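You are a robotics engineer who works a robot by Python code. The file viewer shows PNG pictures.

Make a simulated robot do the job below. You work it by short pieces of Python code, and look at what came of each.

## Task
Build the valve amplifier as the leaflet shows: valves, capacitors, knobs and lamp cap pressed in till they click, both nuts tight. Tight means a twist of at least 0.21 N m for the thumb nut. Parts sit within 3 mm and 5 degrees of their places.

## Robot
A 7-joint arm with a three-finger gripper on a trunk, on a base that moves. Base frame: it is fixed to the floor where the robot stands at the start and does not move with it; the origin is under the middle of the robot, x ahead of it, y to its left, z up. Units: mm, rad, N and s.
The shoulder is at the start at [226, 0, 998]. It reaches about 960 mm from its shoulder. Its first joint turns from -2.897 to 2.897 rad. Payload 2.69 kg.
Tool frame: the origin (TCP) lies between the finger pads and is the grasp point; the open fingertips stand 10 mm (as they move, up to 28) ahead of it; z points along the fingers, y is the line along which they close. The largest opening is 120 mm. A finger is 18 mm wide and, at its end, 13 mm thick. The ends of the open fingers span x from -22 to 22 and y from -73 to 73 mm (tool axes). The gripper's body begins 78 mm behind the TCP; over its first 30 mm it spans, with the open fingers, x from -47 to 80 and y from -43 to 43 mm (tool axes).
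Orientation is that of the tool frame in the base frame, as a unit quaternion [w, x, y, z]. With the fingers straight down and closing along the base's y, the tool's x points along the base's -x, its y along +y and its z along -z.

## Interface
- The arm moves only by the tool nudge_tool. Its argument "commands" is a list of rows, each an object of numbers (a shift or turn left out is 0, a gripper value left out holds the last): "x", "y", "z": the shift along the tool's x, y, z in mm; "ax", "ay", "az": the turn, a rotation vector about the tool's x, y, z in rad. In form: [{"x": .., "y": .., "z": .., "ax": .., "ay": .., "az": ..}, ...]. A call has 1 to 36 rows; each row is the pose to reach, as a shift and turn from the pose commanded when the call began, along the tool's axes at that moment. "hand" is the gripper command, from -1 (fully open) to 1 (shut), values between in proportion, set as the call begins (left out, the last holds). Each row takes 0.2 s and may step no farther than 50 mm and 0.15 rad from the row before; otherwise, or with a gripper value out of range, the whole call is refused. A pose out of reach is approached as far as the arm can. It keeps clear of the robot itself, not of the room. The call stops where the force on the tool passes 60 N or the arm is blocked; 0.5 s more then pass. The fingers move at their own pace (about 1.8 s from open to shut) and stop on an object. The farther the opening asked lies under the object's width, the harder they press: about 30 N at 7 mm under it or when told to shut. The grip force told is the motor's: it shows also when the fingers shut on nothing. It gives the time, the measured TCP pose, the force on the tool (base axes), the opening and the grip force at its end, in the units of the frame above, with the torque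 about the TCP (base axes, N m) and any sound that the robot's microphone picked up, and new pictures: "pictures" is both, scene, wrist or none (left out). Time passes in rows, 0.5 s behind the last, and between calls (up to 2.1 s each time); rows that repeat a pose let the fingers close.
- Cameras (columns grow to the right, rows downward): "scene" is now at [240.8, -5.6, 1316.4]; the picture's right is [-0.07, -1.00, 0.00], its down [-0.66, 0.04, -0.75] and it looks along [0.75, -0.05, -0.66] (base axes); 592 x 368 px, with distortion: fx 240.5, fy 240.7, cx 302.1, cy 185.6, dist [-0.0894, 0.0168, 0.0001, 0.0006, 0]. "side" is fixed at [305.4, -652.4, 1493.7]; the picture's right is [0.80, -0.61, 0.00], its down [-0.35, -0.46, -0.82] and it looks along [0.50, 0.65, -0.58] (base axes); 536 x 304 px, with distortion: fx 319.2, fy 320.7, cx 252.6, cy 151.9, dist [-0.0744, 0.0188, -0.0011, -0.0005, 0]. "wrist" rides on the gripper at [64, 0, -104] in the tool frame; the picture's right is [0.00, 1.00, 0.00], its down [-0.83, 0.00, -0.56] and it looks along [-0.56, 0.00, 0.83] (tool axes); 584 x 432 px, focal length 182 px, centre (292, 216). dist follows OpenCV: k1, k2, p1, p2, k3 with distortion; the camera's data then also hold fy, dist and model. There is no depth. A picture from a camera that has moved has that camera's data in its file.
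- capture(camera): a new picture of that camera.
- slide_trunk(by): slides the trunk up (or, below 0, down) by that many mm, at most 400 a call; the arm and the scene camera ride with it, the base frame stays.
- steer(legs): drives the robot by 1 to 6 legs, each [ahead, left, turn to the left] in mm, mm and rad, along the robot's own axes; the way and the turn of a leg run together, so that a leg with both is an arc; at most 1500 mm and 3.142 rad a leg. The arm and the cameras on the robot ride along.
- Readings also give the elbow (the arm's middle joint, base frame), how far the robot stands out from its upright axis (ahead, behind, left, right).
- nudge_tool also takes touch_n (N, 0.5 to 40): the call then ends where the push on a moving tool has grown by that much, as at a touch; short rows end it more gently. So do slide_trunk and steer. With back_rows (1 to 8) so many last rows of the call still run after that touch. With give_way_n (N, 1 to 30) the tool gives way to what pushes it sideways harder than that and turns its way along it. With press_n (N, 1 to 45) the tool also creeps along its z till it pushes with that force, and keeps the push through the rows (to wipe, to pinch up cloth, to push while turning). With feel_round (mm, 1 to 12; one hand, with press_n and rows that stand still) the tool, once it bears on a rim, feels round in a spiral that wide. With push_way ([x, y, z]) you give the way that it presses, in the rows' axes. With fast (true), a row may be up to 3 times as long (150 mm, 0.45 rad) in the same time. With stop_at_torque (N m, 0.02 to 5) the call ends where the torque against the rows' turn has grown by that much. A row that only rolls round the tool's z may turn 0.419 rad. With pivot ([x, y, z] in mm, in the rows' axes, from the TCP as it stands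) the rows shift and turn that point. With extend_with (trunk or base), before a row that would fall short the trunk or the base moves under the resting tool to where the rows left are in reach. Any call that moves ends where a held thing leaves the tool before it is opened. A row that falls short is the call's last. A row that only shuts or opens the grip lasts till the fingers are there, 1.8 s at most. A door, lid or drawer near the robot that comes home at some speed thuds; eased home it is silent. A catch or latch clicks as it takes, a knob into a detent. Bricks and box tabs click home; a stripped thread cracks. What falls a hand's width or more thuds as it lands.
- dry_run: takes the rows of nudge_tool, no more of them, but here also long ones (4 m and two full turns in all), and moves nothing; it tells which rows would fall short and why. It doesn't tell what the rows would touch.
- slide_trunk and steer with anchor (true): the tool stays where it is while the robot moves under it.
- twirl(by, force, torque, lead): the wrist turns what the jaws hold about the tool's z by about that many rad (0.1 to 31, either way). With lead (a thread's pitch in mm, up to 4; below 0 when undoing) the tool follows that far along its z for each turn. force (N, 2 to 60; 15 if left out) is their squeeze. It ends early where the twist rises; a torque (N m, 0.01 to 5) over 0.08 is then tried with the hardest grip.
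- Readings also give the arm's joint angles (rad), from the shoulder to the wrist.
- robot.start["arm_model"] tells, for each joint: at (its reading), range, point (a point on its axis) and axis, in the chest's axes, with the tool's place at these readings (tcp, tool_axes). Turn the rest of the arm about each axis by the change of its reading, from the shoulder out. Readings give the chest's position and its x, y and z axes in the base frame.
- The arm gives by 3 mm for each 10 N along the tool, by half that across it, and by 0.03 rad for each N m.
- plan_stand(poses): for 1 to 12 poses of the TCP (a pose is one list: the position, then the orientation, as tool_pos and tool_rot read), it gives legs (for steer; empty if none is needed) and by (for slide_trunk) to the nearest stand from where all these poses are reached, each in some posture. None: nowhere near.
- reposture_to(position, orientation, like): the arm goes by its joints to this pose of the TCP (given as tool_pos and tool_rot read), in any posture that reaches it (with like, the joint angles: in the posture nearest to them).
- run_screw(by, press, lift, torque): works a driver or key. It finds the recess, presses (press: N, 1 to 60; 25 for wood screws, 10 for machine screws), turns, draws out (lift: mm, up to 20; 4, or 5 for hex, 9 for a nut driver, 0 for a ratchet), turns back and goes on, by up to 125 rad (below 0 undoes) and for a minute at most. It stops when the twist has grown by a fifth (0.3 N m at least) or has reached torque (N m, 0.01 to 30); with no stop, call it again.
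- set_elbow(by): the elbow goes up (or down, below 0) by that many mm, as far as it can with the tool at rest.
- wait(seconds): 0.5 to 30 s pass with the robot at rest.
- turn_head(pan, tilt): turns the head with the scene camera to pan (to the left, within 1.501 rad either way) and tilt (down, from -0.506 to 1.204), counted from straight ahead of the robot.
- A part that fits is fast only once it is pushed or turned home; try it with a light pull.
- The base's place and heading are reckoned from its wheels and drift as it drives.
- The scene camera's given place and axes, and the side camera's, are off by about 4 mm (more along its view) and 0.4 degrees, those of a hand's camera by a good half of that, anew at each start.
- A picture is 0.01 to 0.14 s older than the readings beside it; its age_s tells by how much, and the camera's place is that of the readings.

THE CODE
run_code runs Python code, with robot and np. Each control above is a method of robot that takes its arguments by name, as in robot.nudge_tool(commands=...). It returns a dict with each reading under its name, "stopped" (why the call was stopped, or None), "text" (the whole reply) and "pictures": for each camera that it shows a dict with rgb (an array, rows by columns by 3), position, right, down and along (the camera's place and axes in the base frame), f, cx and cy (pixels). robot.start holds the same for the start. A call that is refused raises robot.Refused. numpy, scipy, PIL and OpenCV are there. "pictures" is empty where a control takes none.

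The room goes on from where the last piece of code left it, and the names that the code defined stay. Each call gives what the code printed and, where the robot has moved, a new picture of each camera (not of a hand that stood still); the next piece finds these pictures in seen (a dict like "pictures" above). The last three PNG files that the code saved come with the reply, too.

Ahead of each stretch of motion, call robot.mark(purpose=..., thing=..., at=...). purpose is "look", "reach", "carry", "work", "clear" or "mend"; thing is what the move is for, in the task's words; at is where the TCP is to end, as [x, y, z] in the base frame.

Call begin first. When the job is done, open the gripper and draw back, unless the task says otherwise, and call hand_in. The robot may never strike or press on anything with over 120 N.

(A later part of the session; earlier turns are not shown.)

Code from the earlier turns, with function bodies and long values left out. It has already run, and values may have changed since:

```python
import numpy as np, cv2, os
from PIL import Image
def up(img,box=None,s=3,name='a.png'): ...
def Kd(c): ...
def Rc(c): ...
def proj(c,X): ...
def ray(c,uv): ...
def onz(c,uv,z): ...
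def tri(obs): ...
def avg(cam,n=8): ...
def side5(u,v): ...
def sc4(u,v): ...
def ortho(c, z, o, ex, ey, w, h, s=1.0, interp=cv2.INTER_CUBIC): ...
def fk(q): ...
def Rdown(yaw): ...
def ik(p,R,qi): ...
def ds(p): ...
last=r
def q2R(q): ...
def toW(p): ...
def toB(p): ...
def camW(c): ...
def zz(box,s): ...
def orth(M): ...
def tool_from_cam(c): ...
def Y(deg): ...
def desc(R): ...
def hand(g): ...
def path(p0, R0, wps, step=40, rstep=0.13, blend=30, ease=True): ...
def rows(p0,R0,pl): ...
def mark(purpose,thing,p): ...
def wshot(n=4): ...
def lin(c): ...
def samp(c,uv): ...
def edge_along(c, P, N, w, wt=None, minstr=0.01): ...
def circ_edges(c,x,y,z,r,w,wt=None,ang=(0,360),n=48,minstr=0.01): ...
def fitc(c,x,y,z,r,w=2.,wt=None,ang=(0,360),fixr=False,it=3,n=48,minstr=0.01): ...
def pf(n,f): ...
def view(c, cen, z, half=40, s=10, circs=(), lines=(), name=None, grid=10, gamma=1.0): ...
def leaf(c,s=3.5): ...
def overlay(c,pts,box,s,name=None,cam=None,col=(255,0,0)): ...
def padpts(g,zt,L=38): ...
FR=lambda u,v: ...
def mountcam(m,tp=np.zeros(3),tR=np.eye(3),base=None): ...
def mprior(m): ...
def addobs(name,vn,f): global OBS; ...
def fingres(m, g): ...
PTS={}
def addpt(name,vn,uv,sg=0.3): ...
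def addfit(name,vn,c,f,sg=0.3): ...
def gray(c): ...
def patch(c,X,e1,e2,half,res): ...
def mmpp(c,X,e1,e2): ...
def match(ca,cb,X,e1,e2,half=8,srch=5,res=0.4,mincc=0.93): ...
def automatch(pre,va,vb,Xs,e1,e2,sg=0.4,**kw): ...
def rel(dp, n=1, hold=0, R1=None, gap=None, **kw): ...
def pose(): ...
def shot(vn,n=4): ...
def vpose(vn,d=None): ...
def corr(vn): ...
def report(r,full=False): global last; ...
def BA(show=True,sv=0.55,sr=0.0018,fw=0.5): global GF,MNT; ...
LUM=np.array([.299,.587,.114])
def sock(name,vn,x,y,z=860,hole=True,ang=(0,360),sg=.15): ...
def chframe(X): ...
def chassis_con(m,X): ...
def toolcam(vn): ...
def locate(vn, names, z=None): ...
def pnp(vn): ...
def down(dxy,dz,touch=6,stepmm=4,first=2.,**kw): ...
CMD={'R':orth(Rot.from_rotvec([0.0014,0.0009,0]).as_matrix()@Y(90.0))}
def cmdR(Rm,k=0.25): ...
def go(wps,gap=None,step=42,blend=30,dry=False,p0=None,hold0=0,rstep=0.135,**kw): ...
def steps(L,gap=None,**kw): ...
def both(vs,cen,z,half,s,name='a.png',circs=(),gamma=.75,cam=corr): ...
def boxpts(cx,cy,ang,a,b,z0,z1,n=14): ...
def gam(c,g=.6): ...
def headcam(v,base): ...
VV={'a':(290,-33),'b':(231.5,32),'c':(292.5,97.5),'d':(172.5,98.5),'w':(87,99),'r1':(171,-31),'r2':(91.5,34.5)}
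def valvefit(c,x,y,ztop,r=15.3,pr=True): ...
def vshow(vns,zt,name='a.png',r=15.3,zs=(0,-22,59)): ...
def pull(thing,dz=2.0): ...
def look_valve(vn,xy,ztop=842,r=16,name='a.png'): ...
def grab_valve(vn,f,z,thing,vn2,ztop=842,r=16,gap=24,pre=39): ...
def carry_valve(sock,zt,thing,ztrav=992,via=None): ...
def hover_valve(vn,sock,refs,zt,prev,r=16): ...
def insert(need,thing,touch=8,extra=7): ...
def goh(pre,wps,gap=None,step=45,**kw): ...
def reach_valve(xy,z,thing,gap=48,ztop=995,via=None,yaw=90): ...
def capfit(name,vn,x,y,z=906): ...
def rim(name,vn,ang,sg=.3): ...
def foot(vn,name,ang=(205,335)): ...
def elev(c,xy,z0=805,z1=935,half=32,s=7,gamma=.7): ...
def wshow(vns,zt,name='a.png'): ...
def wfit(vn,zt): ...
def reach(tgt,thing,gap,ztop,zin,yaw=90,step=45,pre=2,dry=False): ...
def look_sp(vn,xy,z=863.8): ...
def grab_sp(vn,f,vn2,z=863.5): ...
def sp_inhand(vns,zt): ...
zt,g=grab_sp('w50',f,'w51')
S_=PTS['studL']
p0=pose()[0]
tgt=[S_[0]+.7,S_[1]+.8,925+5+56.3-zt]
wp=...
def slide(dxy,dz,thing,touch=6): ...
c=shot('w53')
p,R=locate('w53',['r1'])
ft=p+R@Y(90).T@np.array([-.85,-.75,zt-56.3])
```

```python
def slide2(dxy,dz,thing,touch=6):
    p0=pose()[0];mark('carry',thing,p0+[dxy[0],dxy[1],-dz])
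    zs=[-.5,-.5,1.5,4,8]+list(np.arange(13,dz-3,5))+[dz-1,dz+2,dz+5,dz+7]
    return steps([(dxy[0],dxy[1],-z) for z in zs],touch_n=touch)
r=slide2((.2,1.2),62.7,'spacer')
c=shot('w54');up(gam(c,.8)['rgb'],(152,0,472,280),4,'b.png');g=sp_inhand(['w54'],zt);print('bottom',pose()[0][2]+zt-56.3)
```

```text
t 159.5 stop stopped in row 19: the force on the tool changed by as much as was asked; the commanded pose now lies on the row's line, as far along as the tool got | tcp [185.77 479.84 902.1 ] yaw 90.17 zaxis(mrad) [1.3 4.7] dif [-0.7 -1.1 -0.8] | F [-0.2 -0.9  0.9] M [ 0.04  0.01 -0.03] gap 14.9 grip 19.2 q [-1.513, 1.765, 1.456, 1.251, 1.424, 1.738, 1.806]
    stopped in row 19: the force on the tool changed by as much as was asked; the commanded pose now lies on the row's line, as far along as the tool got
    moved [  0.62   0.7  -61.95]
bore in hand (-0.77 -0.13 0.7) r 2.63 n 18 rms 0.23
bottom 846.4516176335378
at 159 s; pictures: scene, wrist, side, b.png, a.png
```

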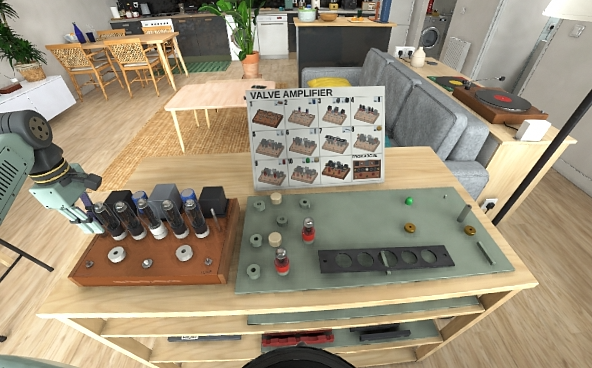

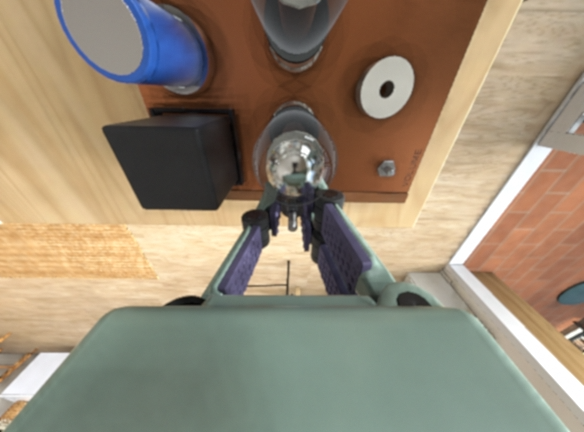

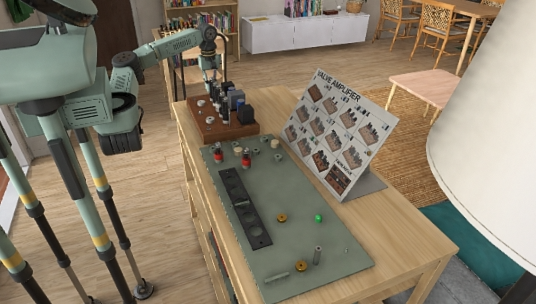

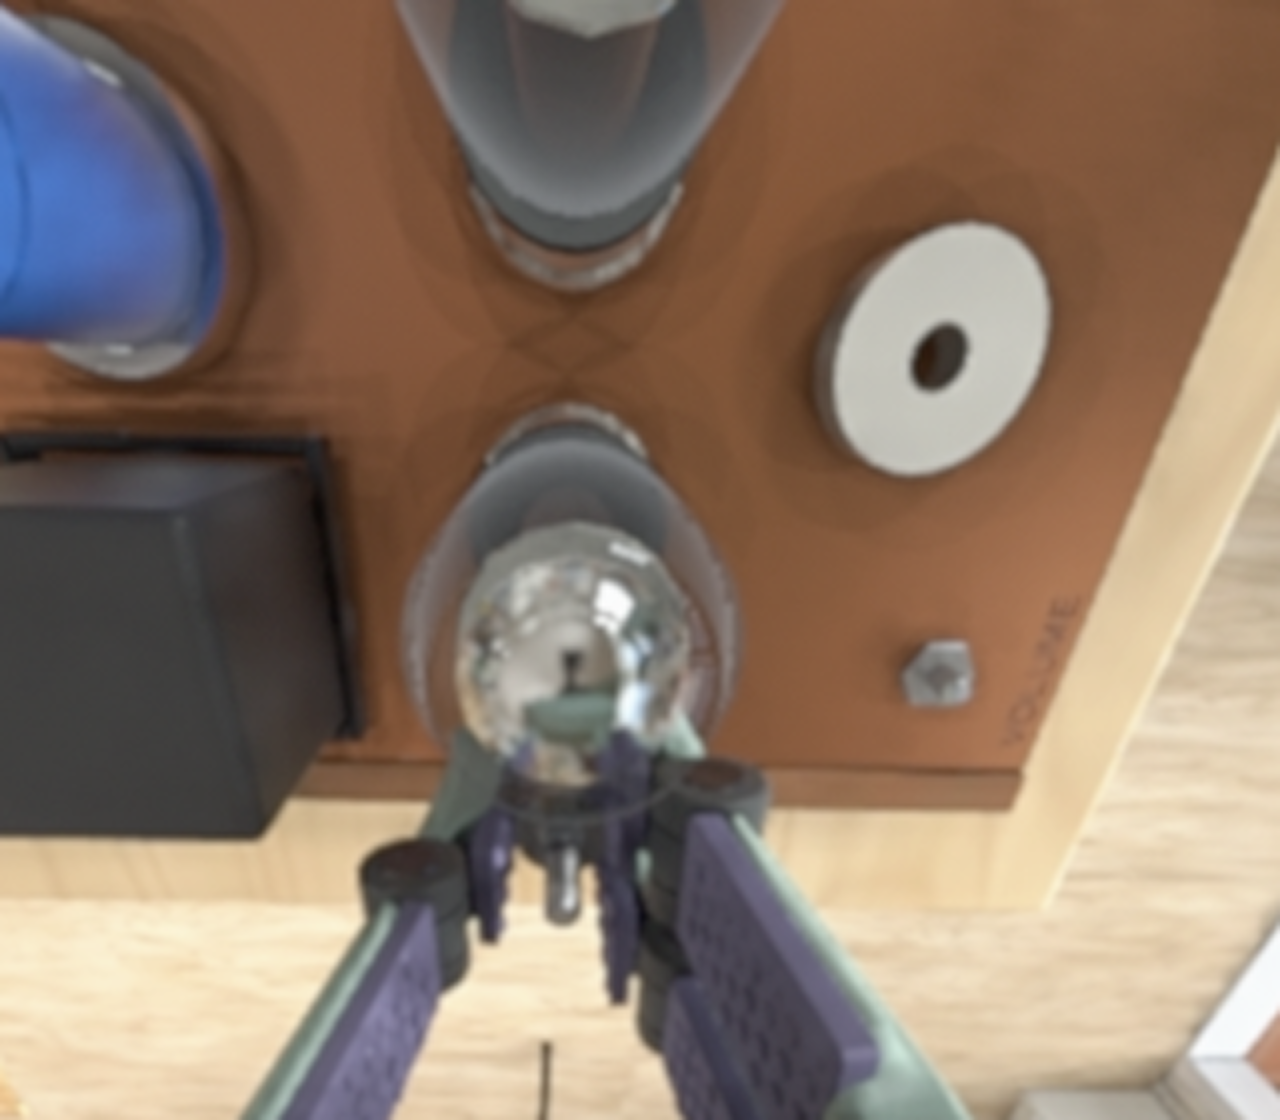

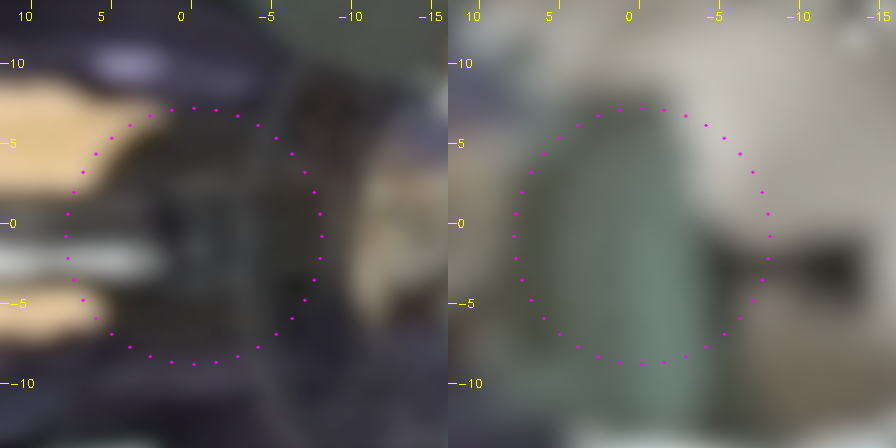

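```python
p0=pose()[0];tgt=[197.5,-462.6,863.5]
wp=[([p0[0],p0[1],1018],CMD['R'],32),([186,440,1022],Y(90)),([190,150,1008],Y(90)),([197,-425,940],Y(90)),([197.5,-462.6,915],Y(90)),(tgt,Y(90),24)]
pl=path(p0,CMD['R'],wp,step=46);print(np.array([q[0] for q in pl[:8]]))
go(wp,dry=True,hold0=2,step=46)
mark('reach','spacer',tgt);r=goh([(0,0,0)]*2,wp,gap=36,step=46)
f=look_sp('w55',tgt)
```

```text
[[ 185.77  479.84  914.55]
 [ 185.77  479.84  944.76]
 [ 185.77  479.84  976.95]
 [ 185.78  477.52 1006.98]
 [ 186.    447.11 1020.61]
 [ 186.54  400.87 1020.11]
 [ 187.16  355.99 1017.94]
 [ 187.79  309.96 1015.72]]
30 every row is in reach
t 166.3 stop None | tcp [ 198.31 -463.6   863.19] yaw 90.06 zaxis(mrad) [2.2 0. ] dif [-0.6  0.2 -1.2] | F [-0.9  0.2  0. ] M [-0.01  0.03 -0.01] gap 35.6 grip 0.1 q [0.251, 1.806, 1.63, 1.216, 1.332, 1.597, 0.105]
    rows 30 miss [ 0.81 -1.   -0.31]
bore (197.96 -461.63 863.8) r 3.30 n 24 rms 0.04
outer (198.02 -461.73 863.8) r 8.03 n 39 rms 0.14
offset -0.3515806786082578 1.9734005291585959
at 166 s; pictures: scene, wrist, side, a.png
```

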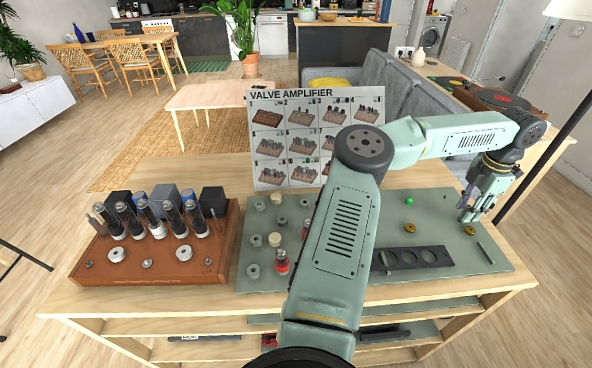

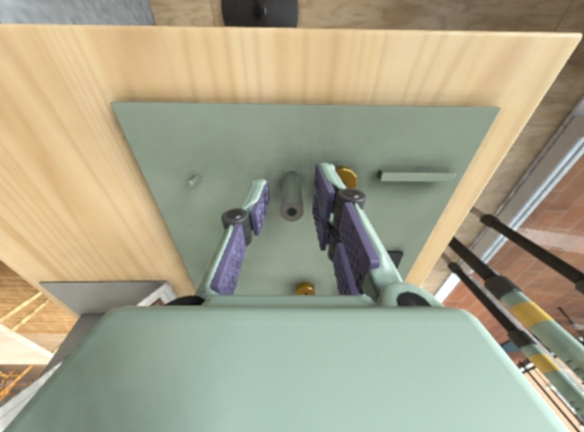

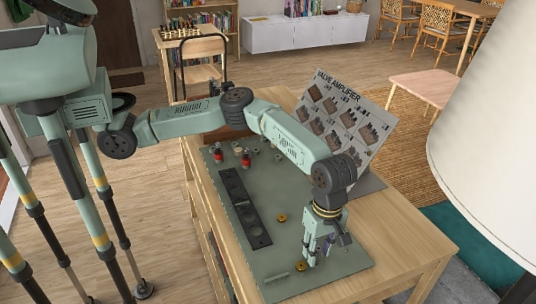

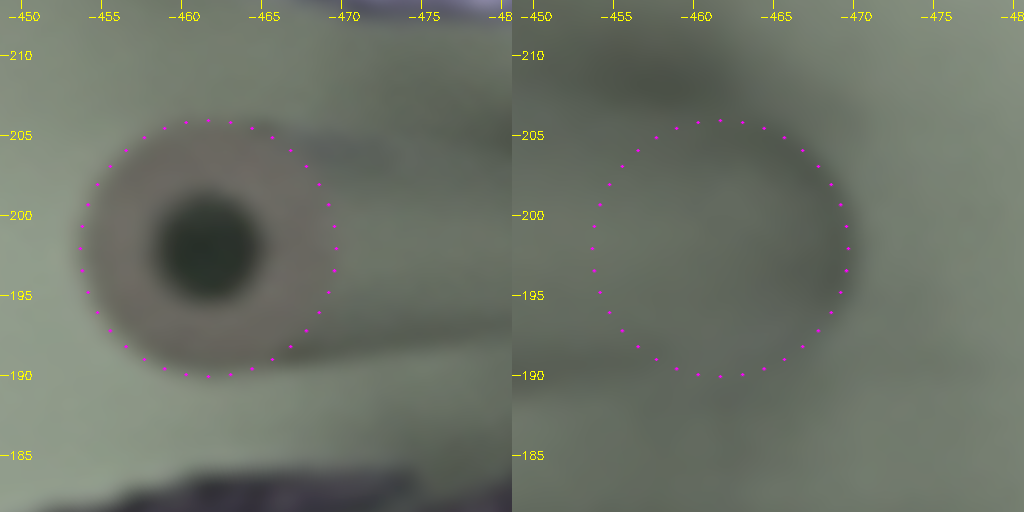

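```python
f['x']+=.4
zt,g=grab_sp('w55',f,'w56')
if 14<last['finger_gap']<16.5:
    S_=PTS['studR'];p0=pose()[0];tgt=[S_[0]-g['x'],S_[1]-g['y'],925+4.5+56.3-zt]
    wp=[([p0[0],p0[1],910],Y(90),28),([196,-420,945],Y(90)),([186,-80,1000],Y(90)),([183,155,1015],Y(90)),([tgt[0],tgt[1],1005],Y(90),25),(tgt,Y(90),14)]
    mark('carry','spacer',tgt);r=go(wp,step=46,blend=28)
    c=shot('w57');up(gam(c,.8)['rgb'],(152,0,472,280),4,'b.png')
    g=sp_inhand(['w56','w57'],zt);capfit('capR','w57',258,267);p,R=locate('w57',['r2'])
    both(['w57'],S_-[0,5,0],908,20,18,name='c.png',circs=[(*S_,3),(*S_[:2],906,3),(*S_[:2],846,3)])
    ft=p+R@Y(90).T@np.array([g['x'],g['y'],zt-56.3]);print(ft,S_-ft)
```

```text
t 167.0 stop None | tcp [ 197.25 -461.13  863.46] yaw 90.07 zaxis(mrad) [ 1.6 -0.4] dif [0.5 1.6 0.3] | F [ 0.   0.3 -0.1] M [-0.01  0.01  0.04] gap 24.6 grip 0.1 q [0.244, 1.808, 1.627, 1.223, 1.33, 1.597, 0.103]
    moved [-1.07  2.47  0.27]
t 168.2 stop None | tcp [ 198.41 -460.8   863.26] yaw 90.07 zaxis(mrad) [ 1.8 -0.5] dif [-0.2  0.4  0.9] | F [ 0.9 -0.8  0. ] M [0.02 0.01 0.02] gap 15.1 grip 18.9 q [0.244, 1.808, 1.627, 1.227, 1.33, 1.597, 0.101]
    mean force: [-0.03, 0.05, 0.08]
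    moved [ 1.16  0.33 -0.21]
zt 0.5435768726417791
bore in hand (-0.89 -1.26 0.5) r 3.03 n 20 rms 0.29
t 172.6 stop None | tcp [180.73 185.55 983.44] yaw 90.04 zaxis(mrad) [2.3 0.9] dif [-1.   0.8  0.1] | F [-0.4 -0.6 -0.7] M [ 0.02  0.03 -0.01] gap 15.1 grip 18.8 q [-1.44, 1.878, 1.192, 1.895, 1.147, 1.808, 1.002]
    rows 20 miss [-1.42  0.84 -1.81]
bore in hand (-0.89 -1.26 0.5) r 3.03 n 20 rms 0.29
bore in hand (-0.86 -0.83 0.5) r 3.33 n 24 rms 0.13
capR@w57 (257.64 266.78 906.0) r 13.33 n 44 rms 0.28
reject r2 (119.53 252.88 857.6) r 1.92 n 23 rms 0.18
w57 ['capR'] tcp [181.23 185.51 983.63] yaw 90.03 zaxis(mrad) [2.6 1. ] dv [ 0.5 -0.   0.2] res px 0.06
[180.51 184.73 927.87] [ 0.74 -1.28 -2.87]
at 173 s; pictures: scene, wrist, side, b.png, a.png, c.png
```

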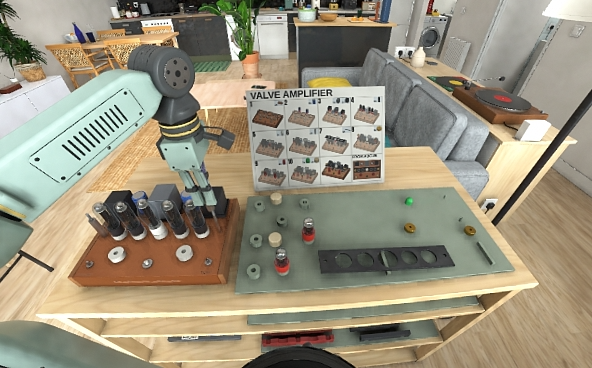

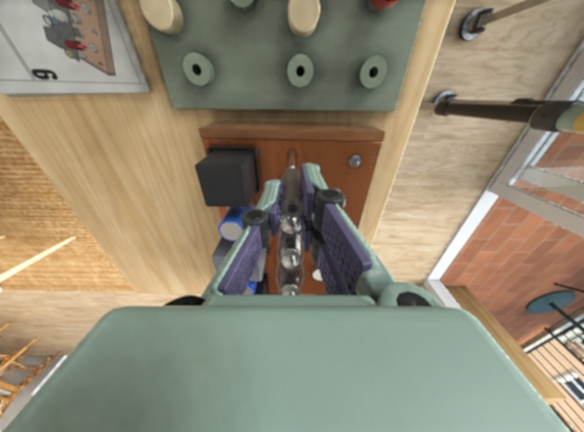

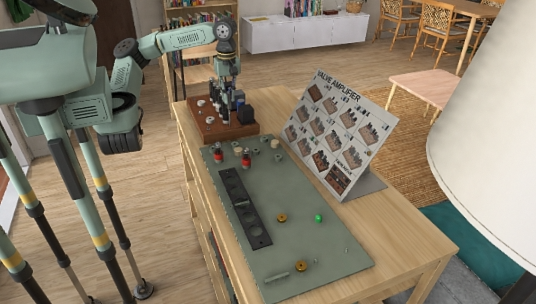

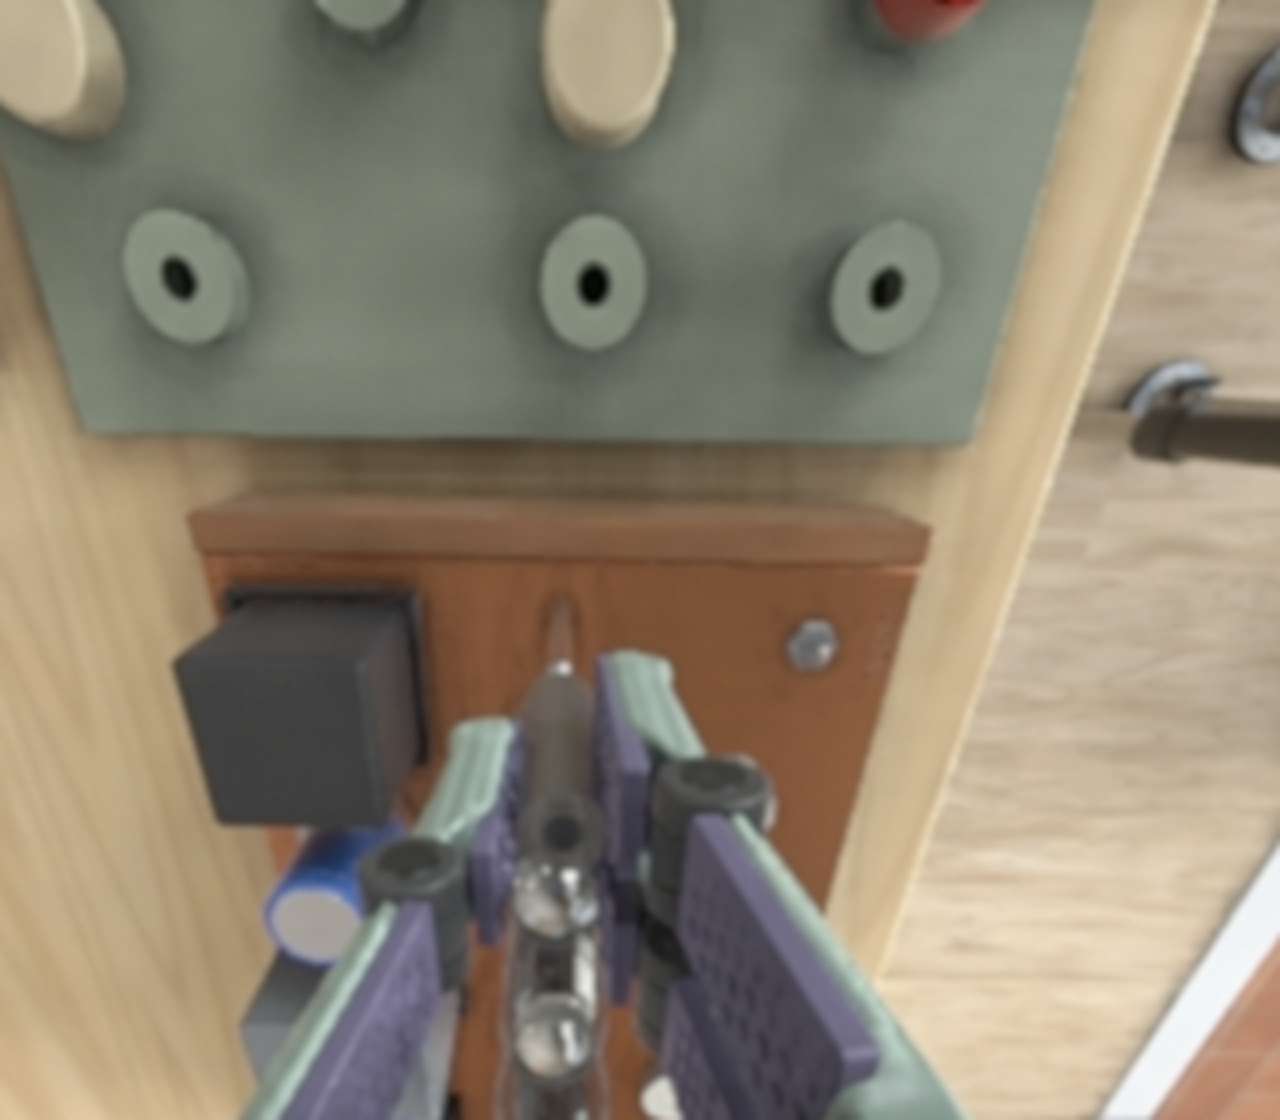

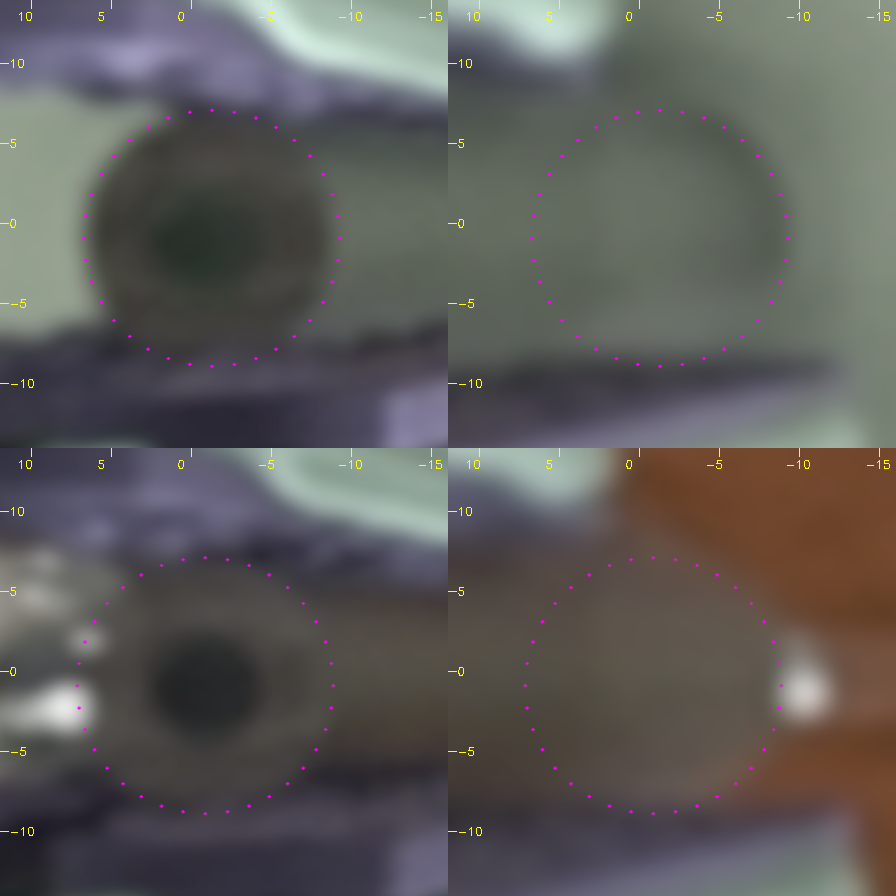

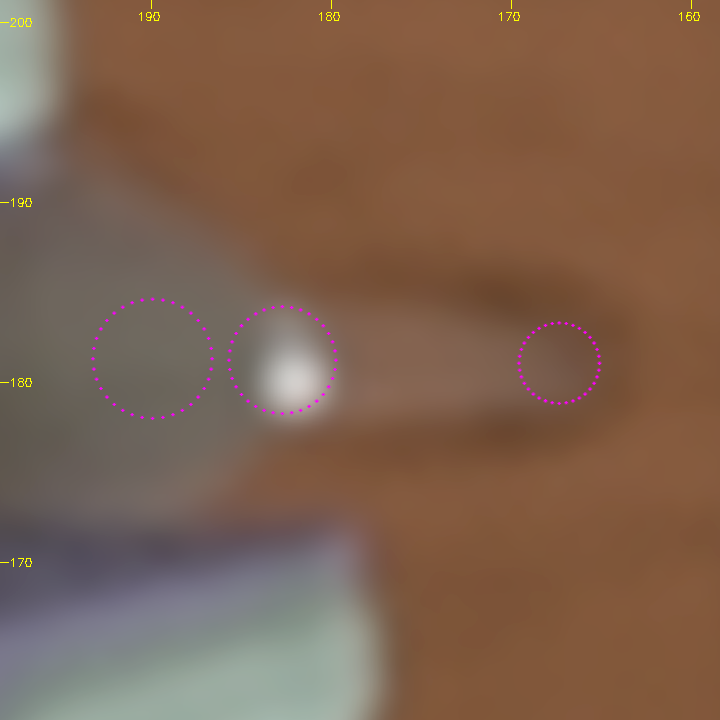

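```python
r=slide((.5,-1.0),81.8,'spacer')
c=shot('w58');up(gam(c,.8)['rgb'],(152,0,472,280),4,'b.png');print('bottom',pose()[0][2]+zt-56.3)
```

```text
t 174.9 stop stopped in row 9: the force on the tool changed by as much as was asked; the commanded pose now lies on the row's line, as far along as the tool got | tcp [181.96 183.2  964.84] yaw 90.13 zaxis(mrad) [ 1.6 -1.6] dif [-1.3  0.4 -0.3] | F [-0.6  0.3 -0.2] M [-0.    0.01  0.04] gap 14.3 grip 18.7 q [-1.442, 1.854, 1.222, 1.925, 1.176, 1.782, 0.991]
    stopped in row 9: the force on the tool changed by as much as was asked; the commanded pose now lies on the row's line, as far along as the tool got
    moved [  1.23  -2.34 -18.6 ]
bottom 909.0830787956239
at 175 s; pictures: scene, wrist, side, b.png
```

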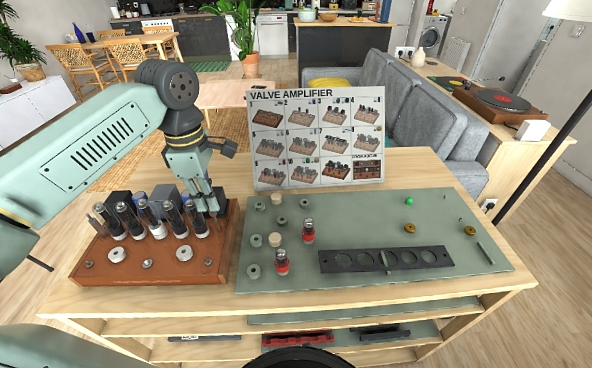

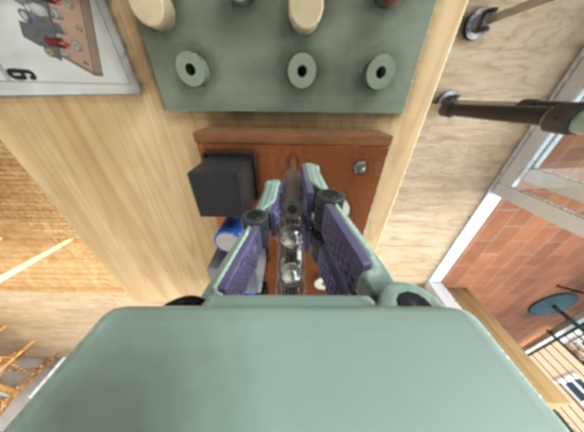

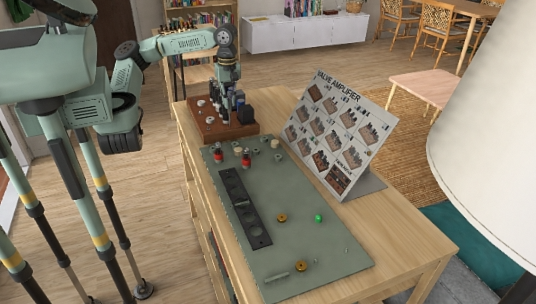

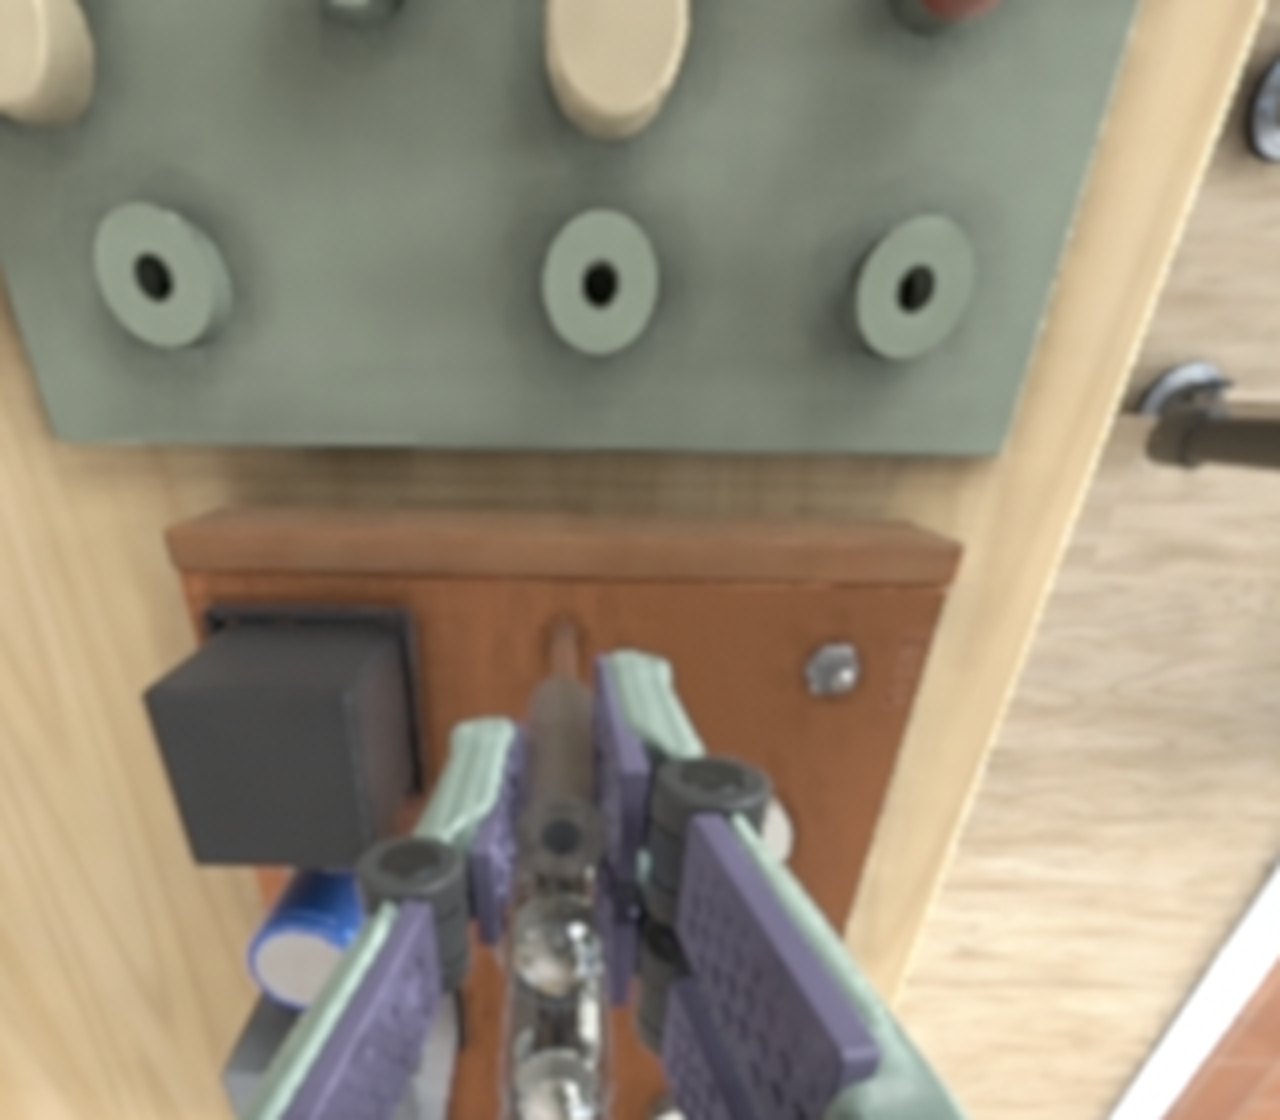

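```python
def holders(vn,names=('c','d','w')):
    c=corr(vn)
    for n in names:
        x,y=VV[n];f=fitc(c,x,y,820,4.2,3,LUM,n=24);f=fitc(c,f['x'],f['y'],820,4.2,1.5,LUM,n=24)
        if f['rms']<.25 and 3.3<f['r']<5: addfit('h'+n,vn,c,f,.15);PTS.setdefault('h'+n,np.array([f['x'],f['y'],820.]))
holders('w57');holders('w58');capfit('capR','w58',258,267);p,R=pnp('w58')
g=sp_inhand(['w57','w58'],zt)
ft=p+R@Y(90).T@np.array([g['x'],g['y'],zt-56.3]);print(ft,S_-ft)
both(['w57','w58'],S_-[0,5,0],908,16,20,name='c.png',circs=[(*S_[:2],908,3),(*S_[:2],846,3),(*S_[:2],908,8)],gamma=1)
```

```text
hc@w57 (292.12 97.66 820.0) r 4.75 n 24 rms 0.10
hd@w57 (172.04 98.56 820.0) r 4.59 n 24 rms 0.10
hw@w57 (86.99 99.21 820.0) r 4.71 n 24 rms 0.09
hc@w58 (291.92 96.52 820.0) r 4.85 n 24 rms 0.08
hd@w58 (171.57 97.30 820.0) r 4.74 n 24 rms 0.09
hw@w58 (86.24 97.82 820.0) r 4.84 n 24 rms 0.11
capR@w58 (257.73 266.23 906.0) r 13.54 n 41 rms 0.21
w58 ['capR', 'hc', 'hd', 'hw'] tcp [182.51 184.19 964.4 ] yaw 90.07 zaxis(mrad) [1.8 0. ] dv [ 0.5  1.  -0.4] res px 0.12
bore in hand (-0.86 -0.83 0.5) r 3.33 n 24 rms 0.13
bore in hand (-0.67 -0.12 0.5) r 3.38 n 24 rms 0.11
[181.94 184.06 908.64] [-0.69 -0.61 16.36]
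at 175 s; pictures: a.png, c.png
```

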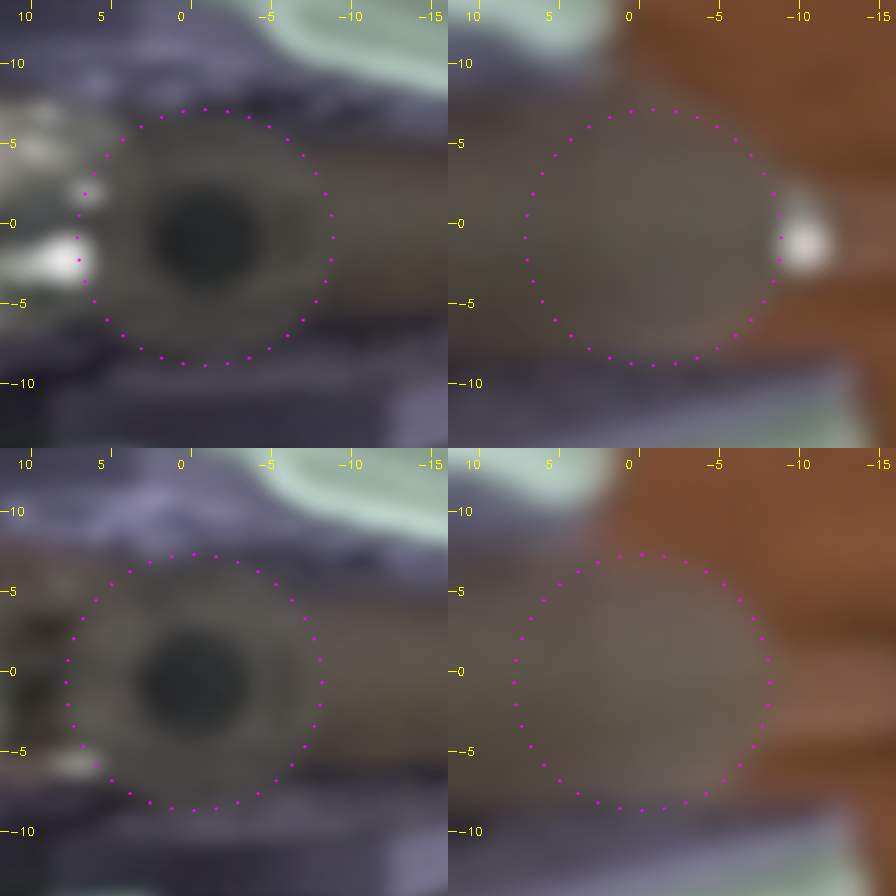

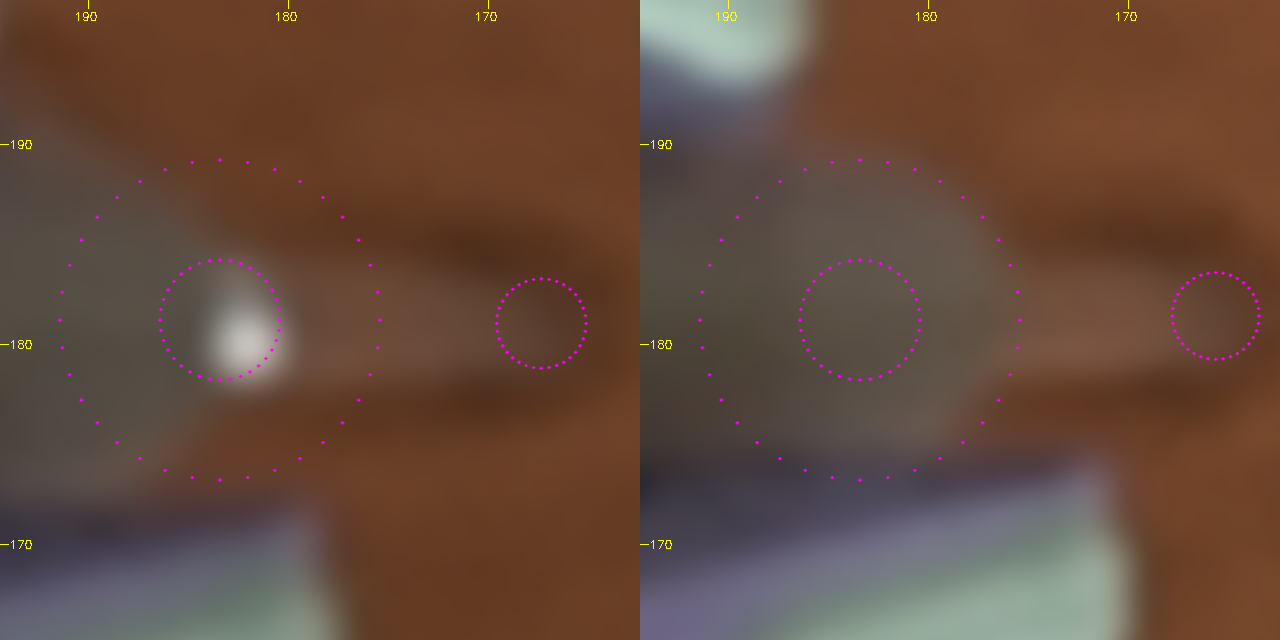

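```python
r=slide2((-.7,-.4),62.4,'spacer')
c=shot('w59');up(gam(c,.8)['rgb'],(152,0,472,280),4,'b.png');print('bottom',pose()[0][2]+zt-56.3)
```

```text
t 179.3 stop stopped in row 19: the force on the tool changed by as much as was asked; the commanded pose now lies on the row's line, as far along as the tool got | tcp [181.31 183.94 900.68] yaw 90.13 zaxis(mrad) [ 1.5 -1.7] dif [-3.3  1.6 -0.8] | F [0.3 1.1 0.5] M [-0.03 -0.01  0.  ] gap 14.3 grip 18.9 q [-1.457, 1.773, 1.325, 2.012, 1.279, 1.698, 0.969]
    stopped in row 19: the force on the tool changed by as much as was asked; the commanded pose now lies on the row's line, as far along as the tool got
    moved [ -0.65   0.73 -64.16]
bottom 844.923228977822
at 179 s; pictures: scene, wrist, side, b.png
```

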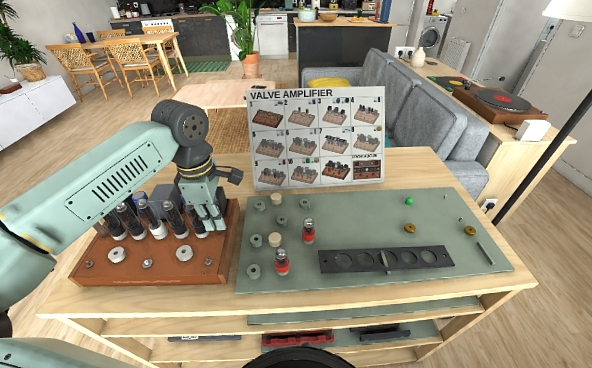

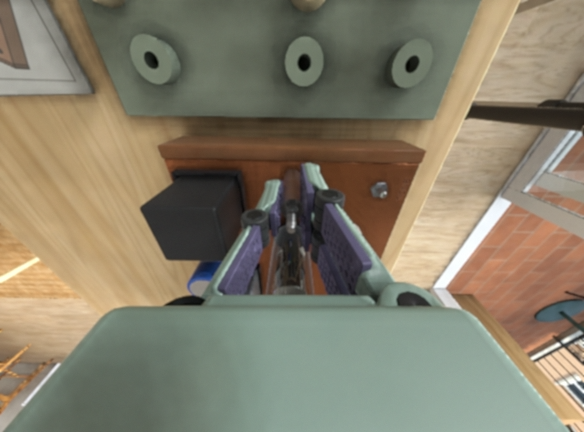

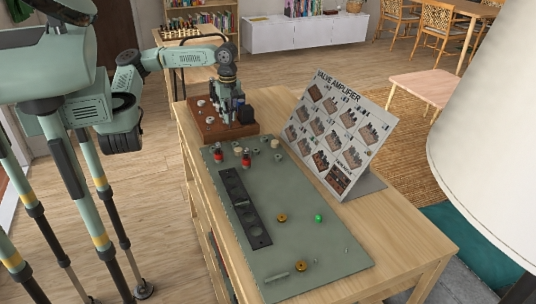

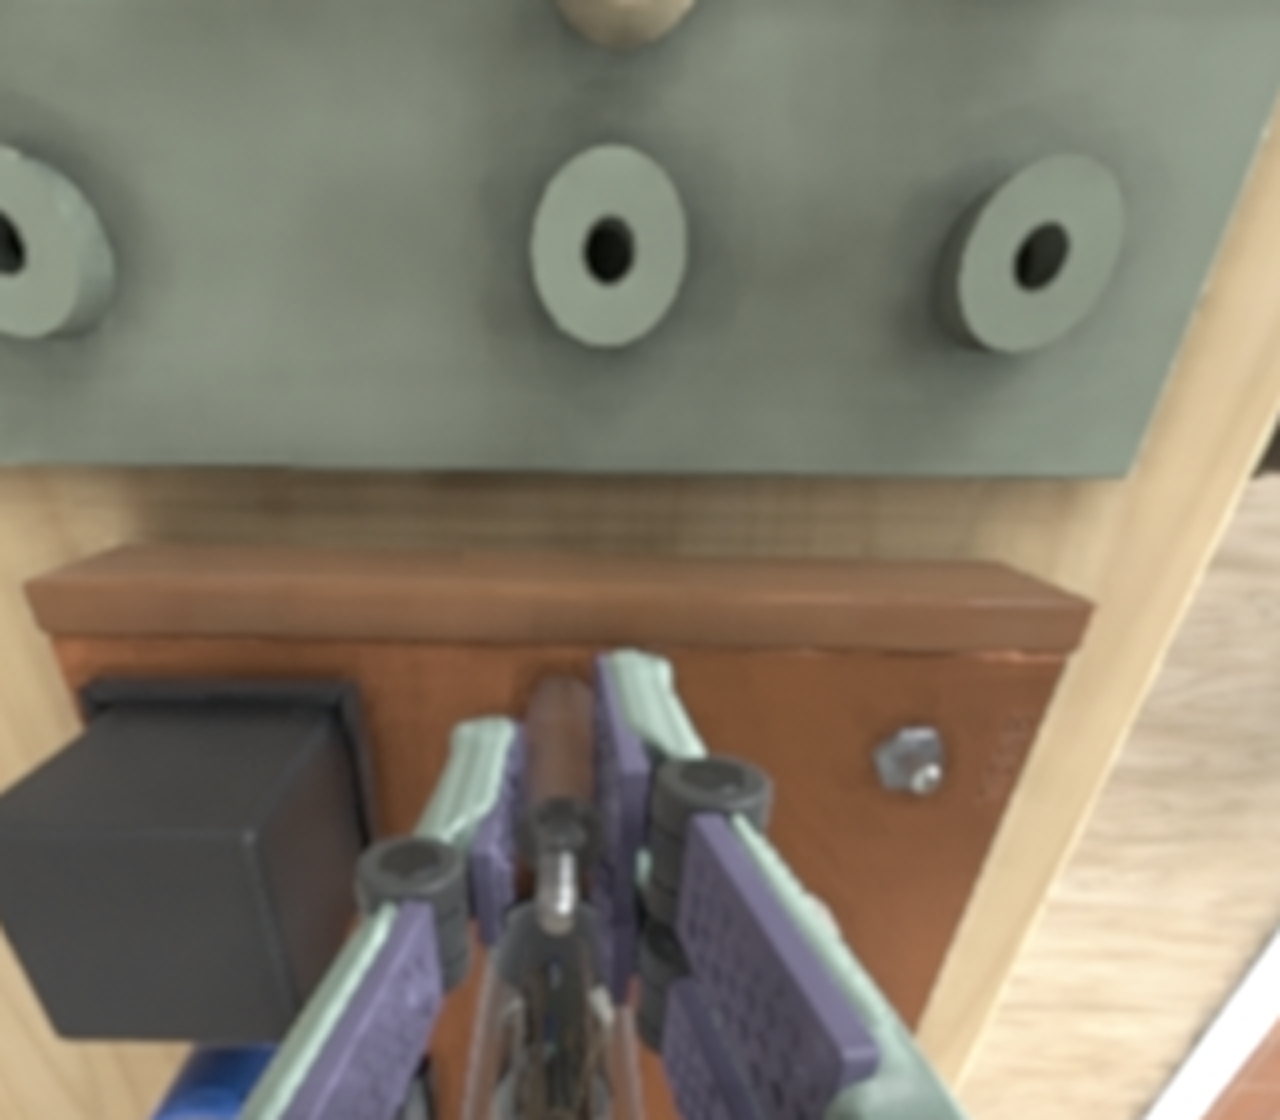

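```python
Image.fromarray(np.vstack([view(corr(v),(92,-208),818,(180,42),4.2,gamma=.6,grid=20) for v in('w2','w23','w15')])).save('a.png')
Image.fromarray(np.vstack([view(corr(v),(92,-208),818,(180,42),4.2,gamma=.6,grid=20) for v in('w3','w27','w19')])).save('b.png')
```

```text
at 179 s; pictures: a.png, b.png
```

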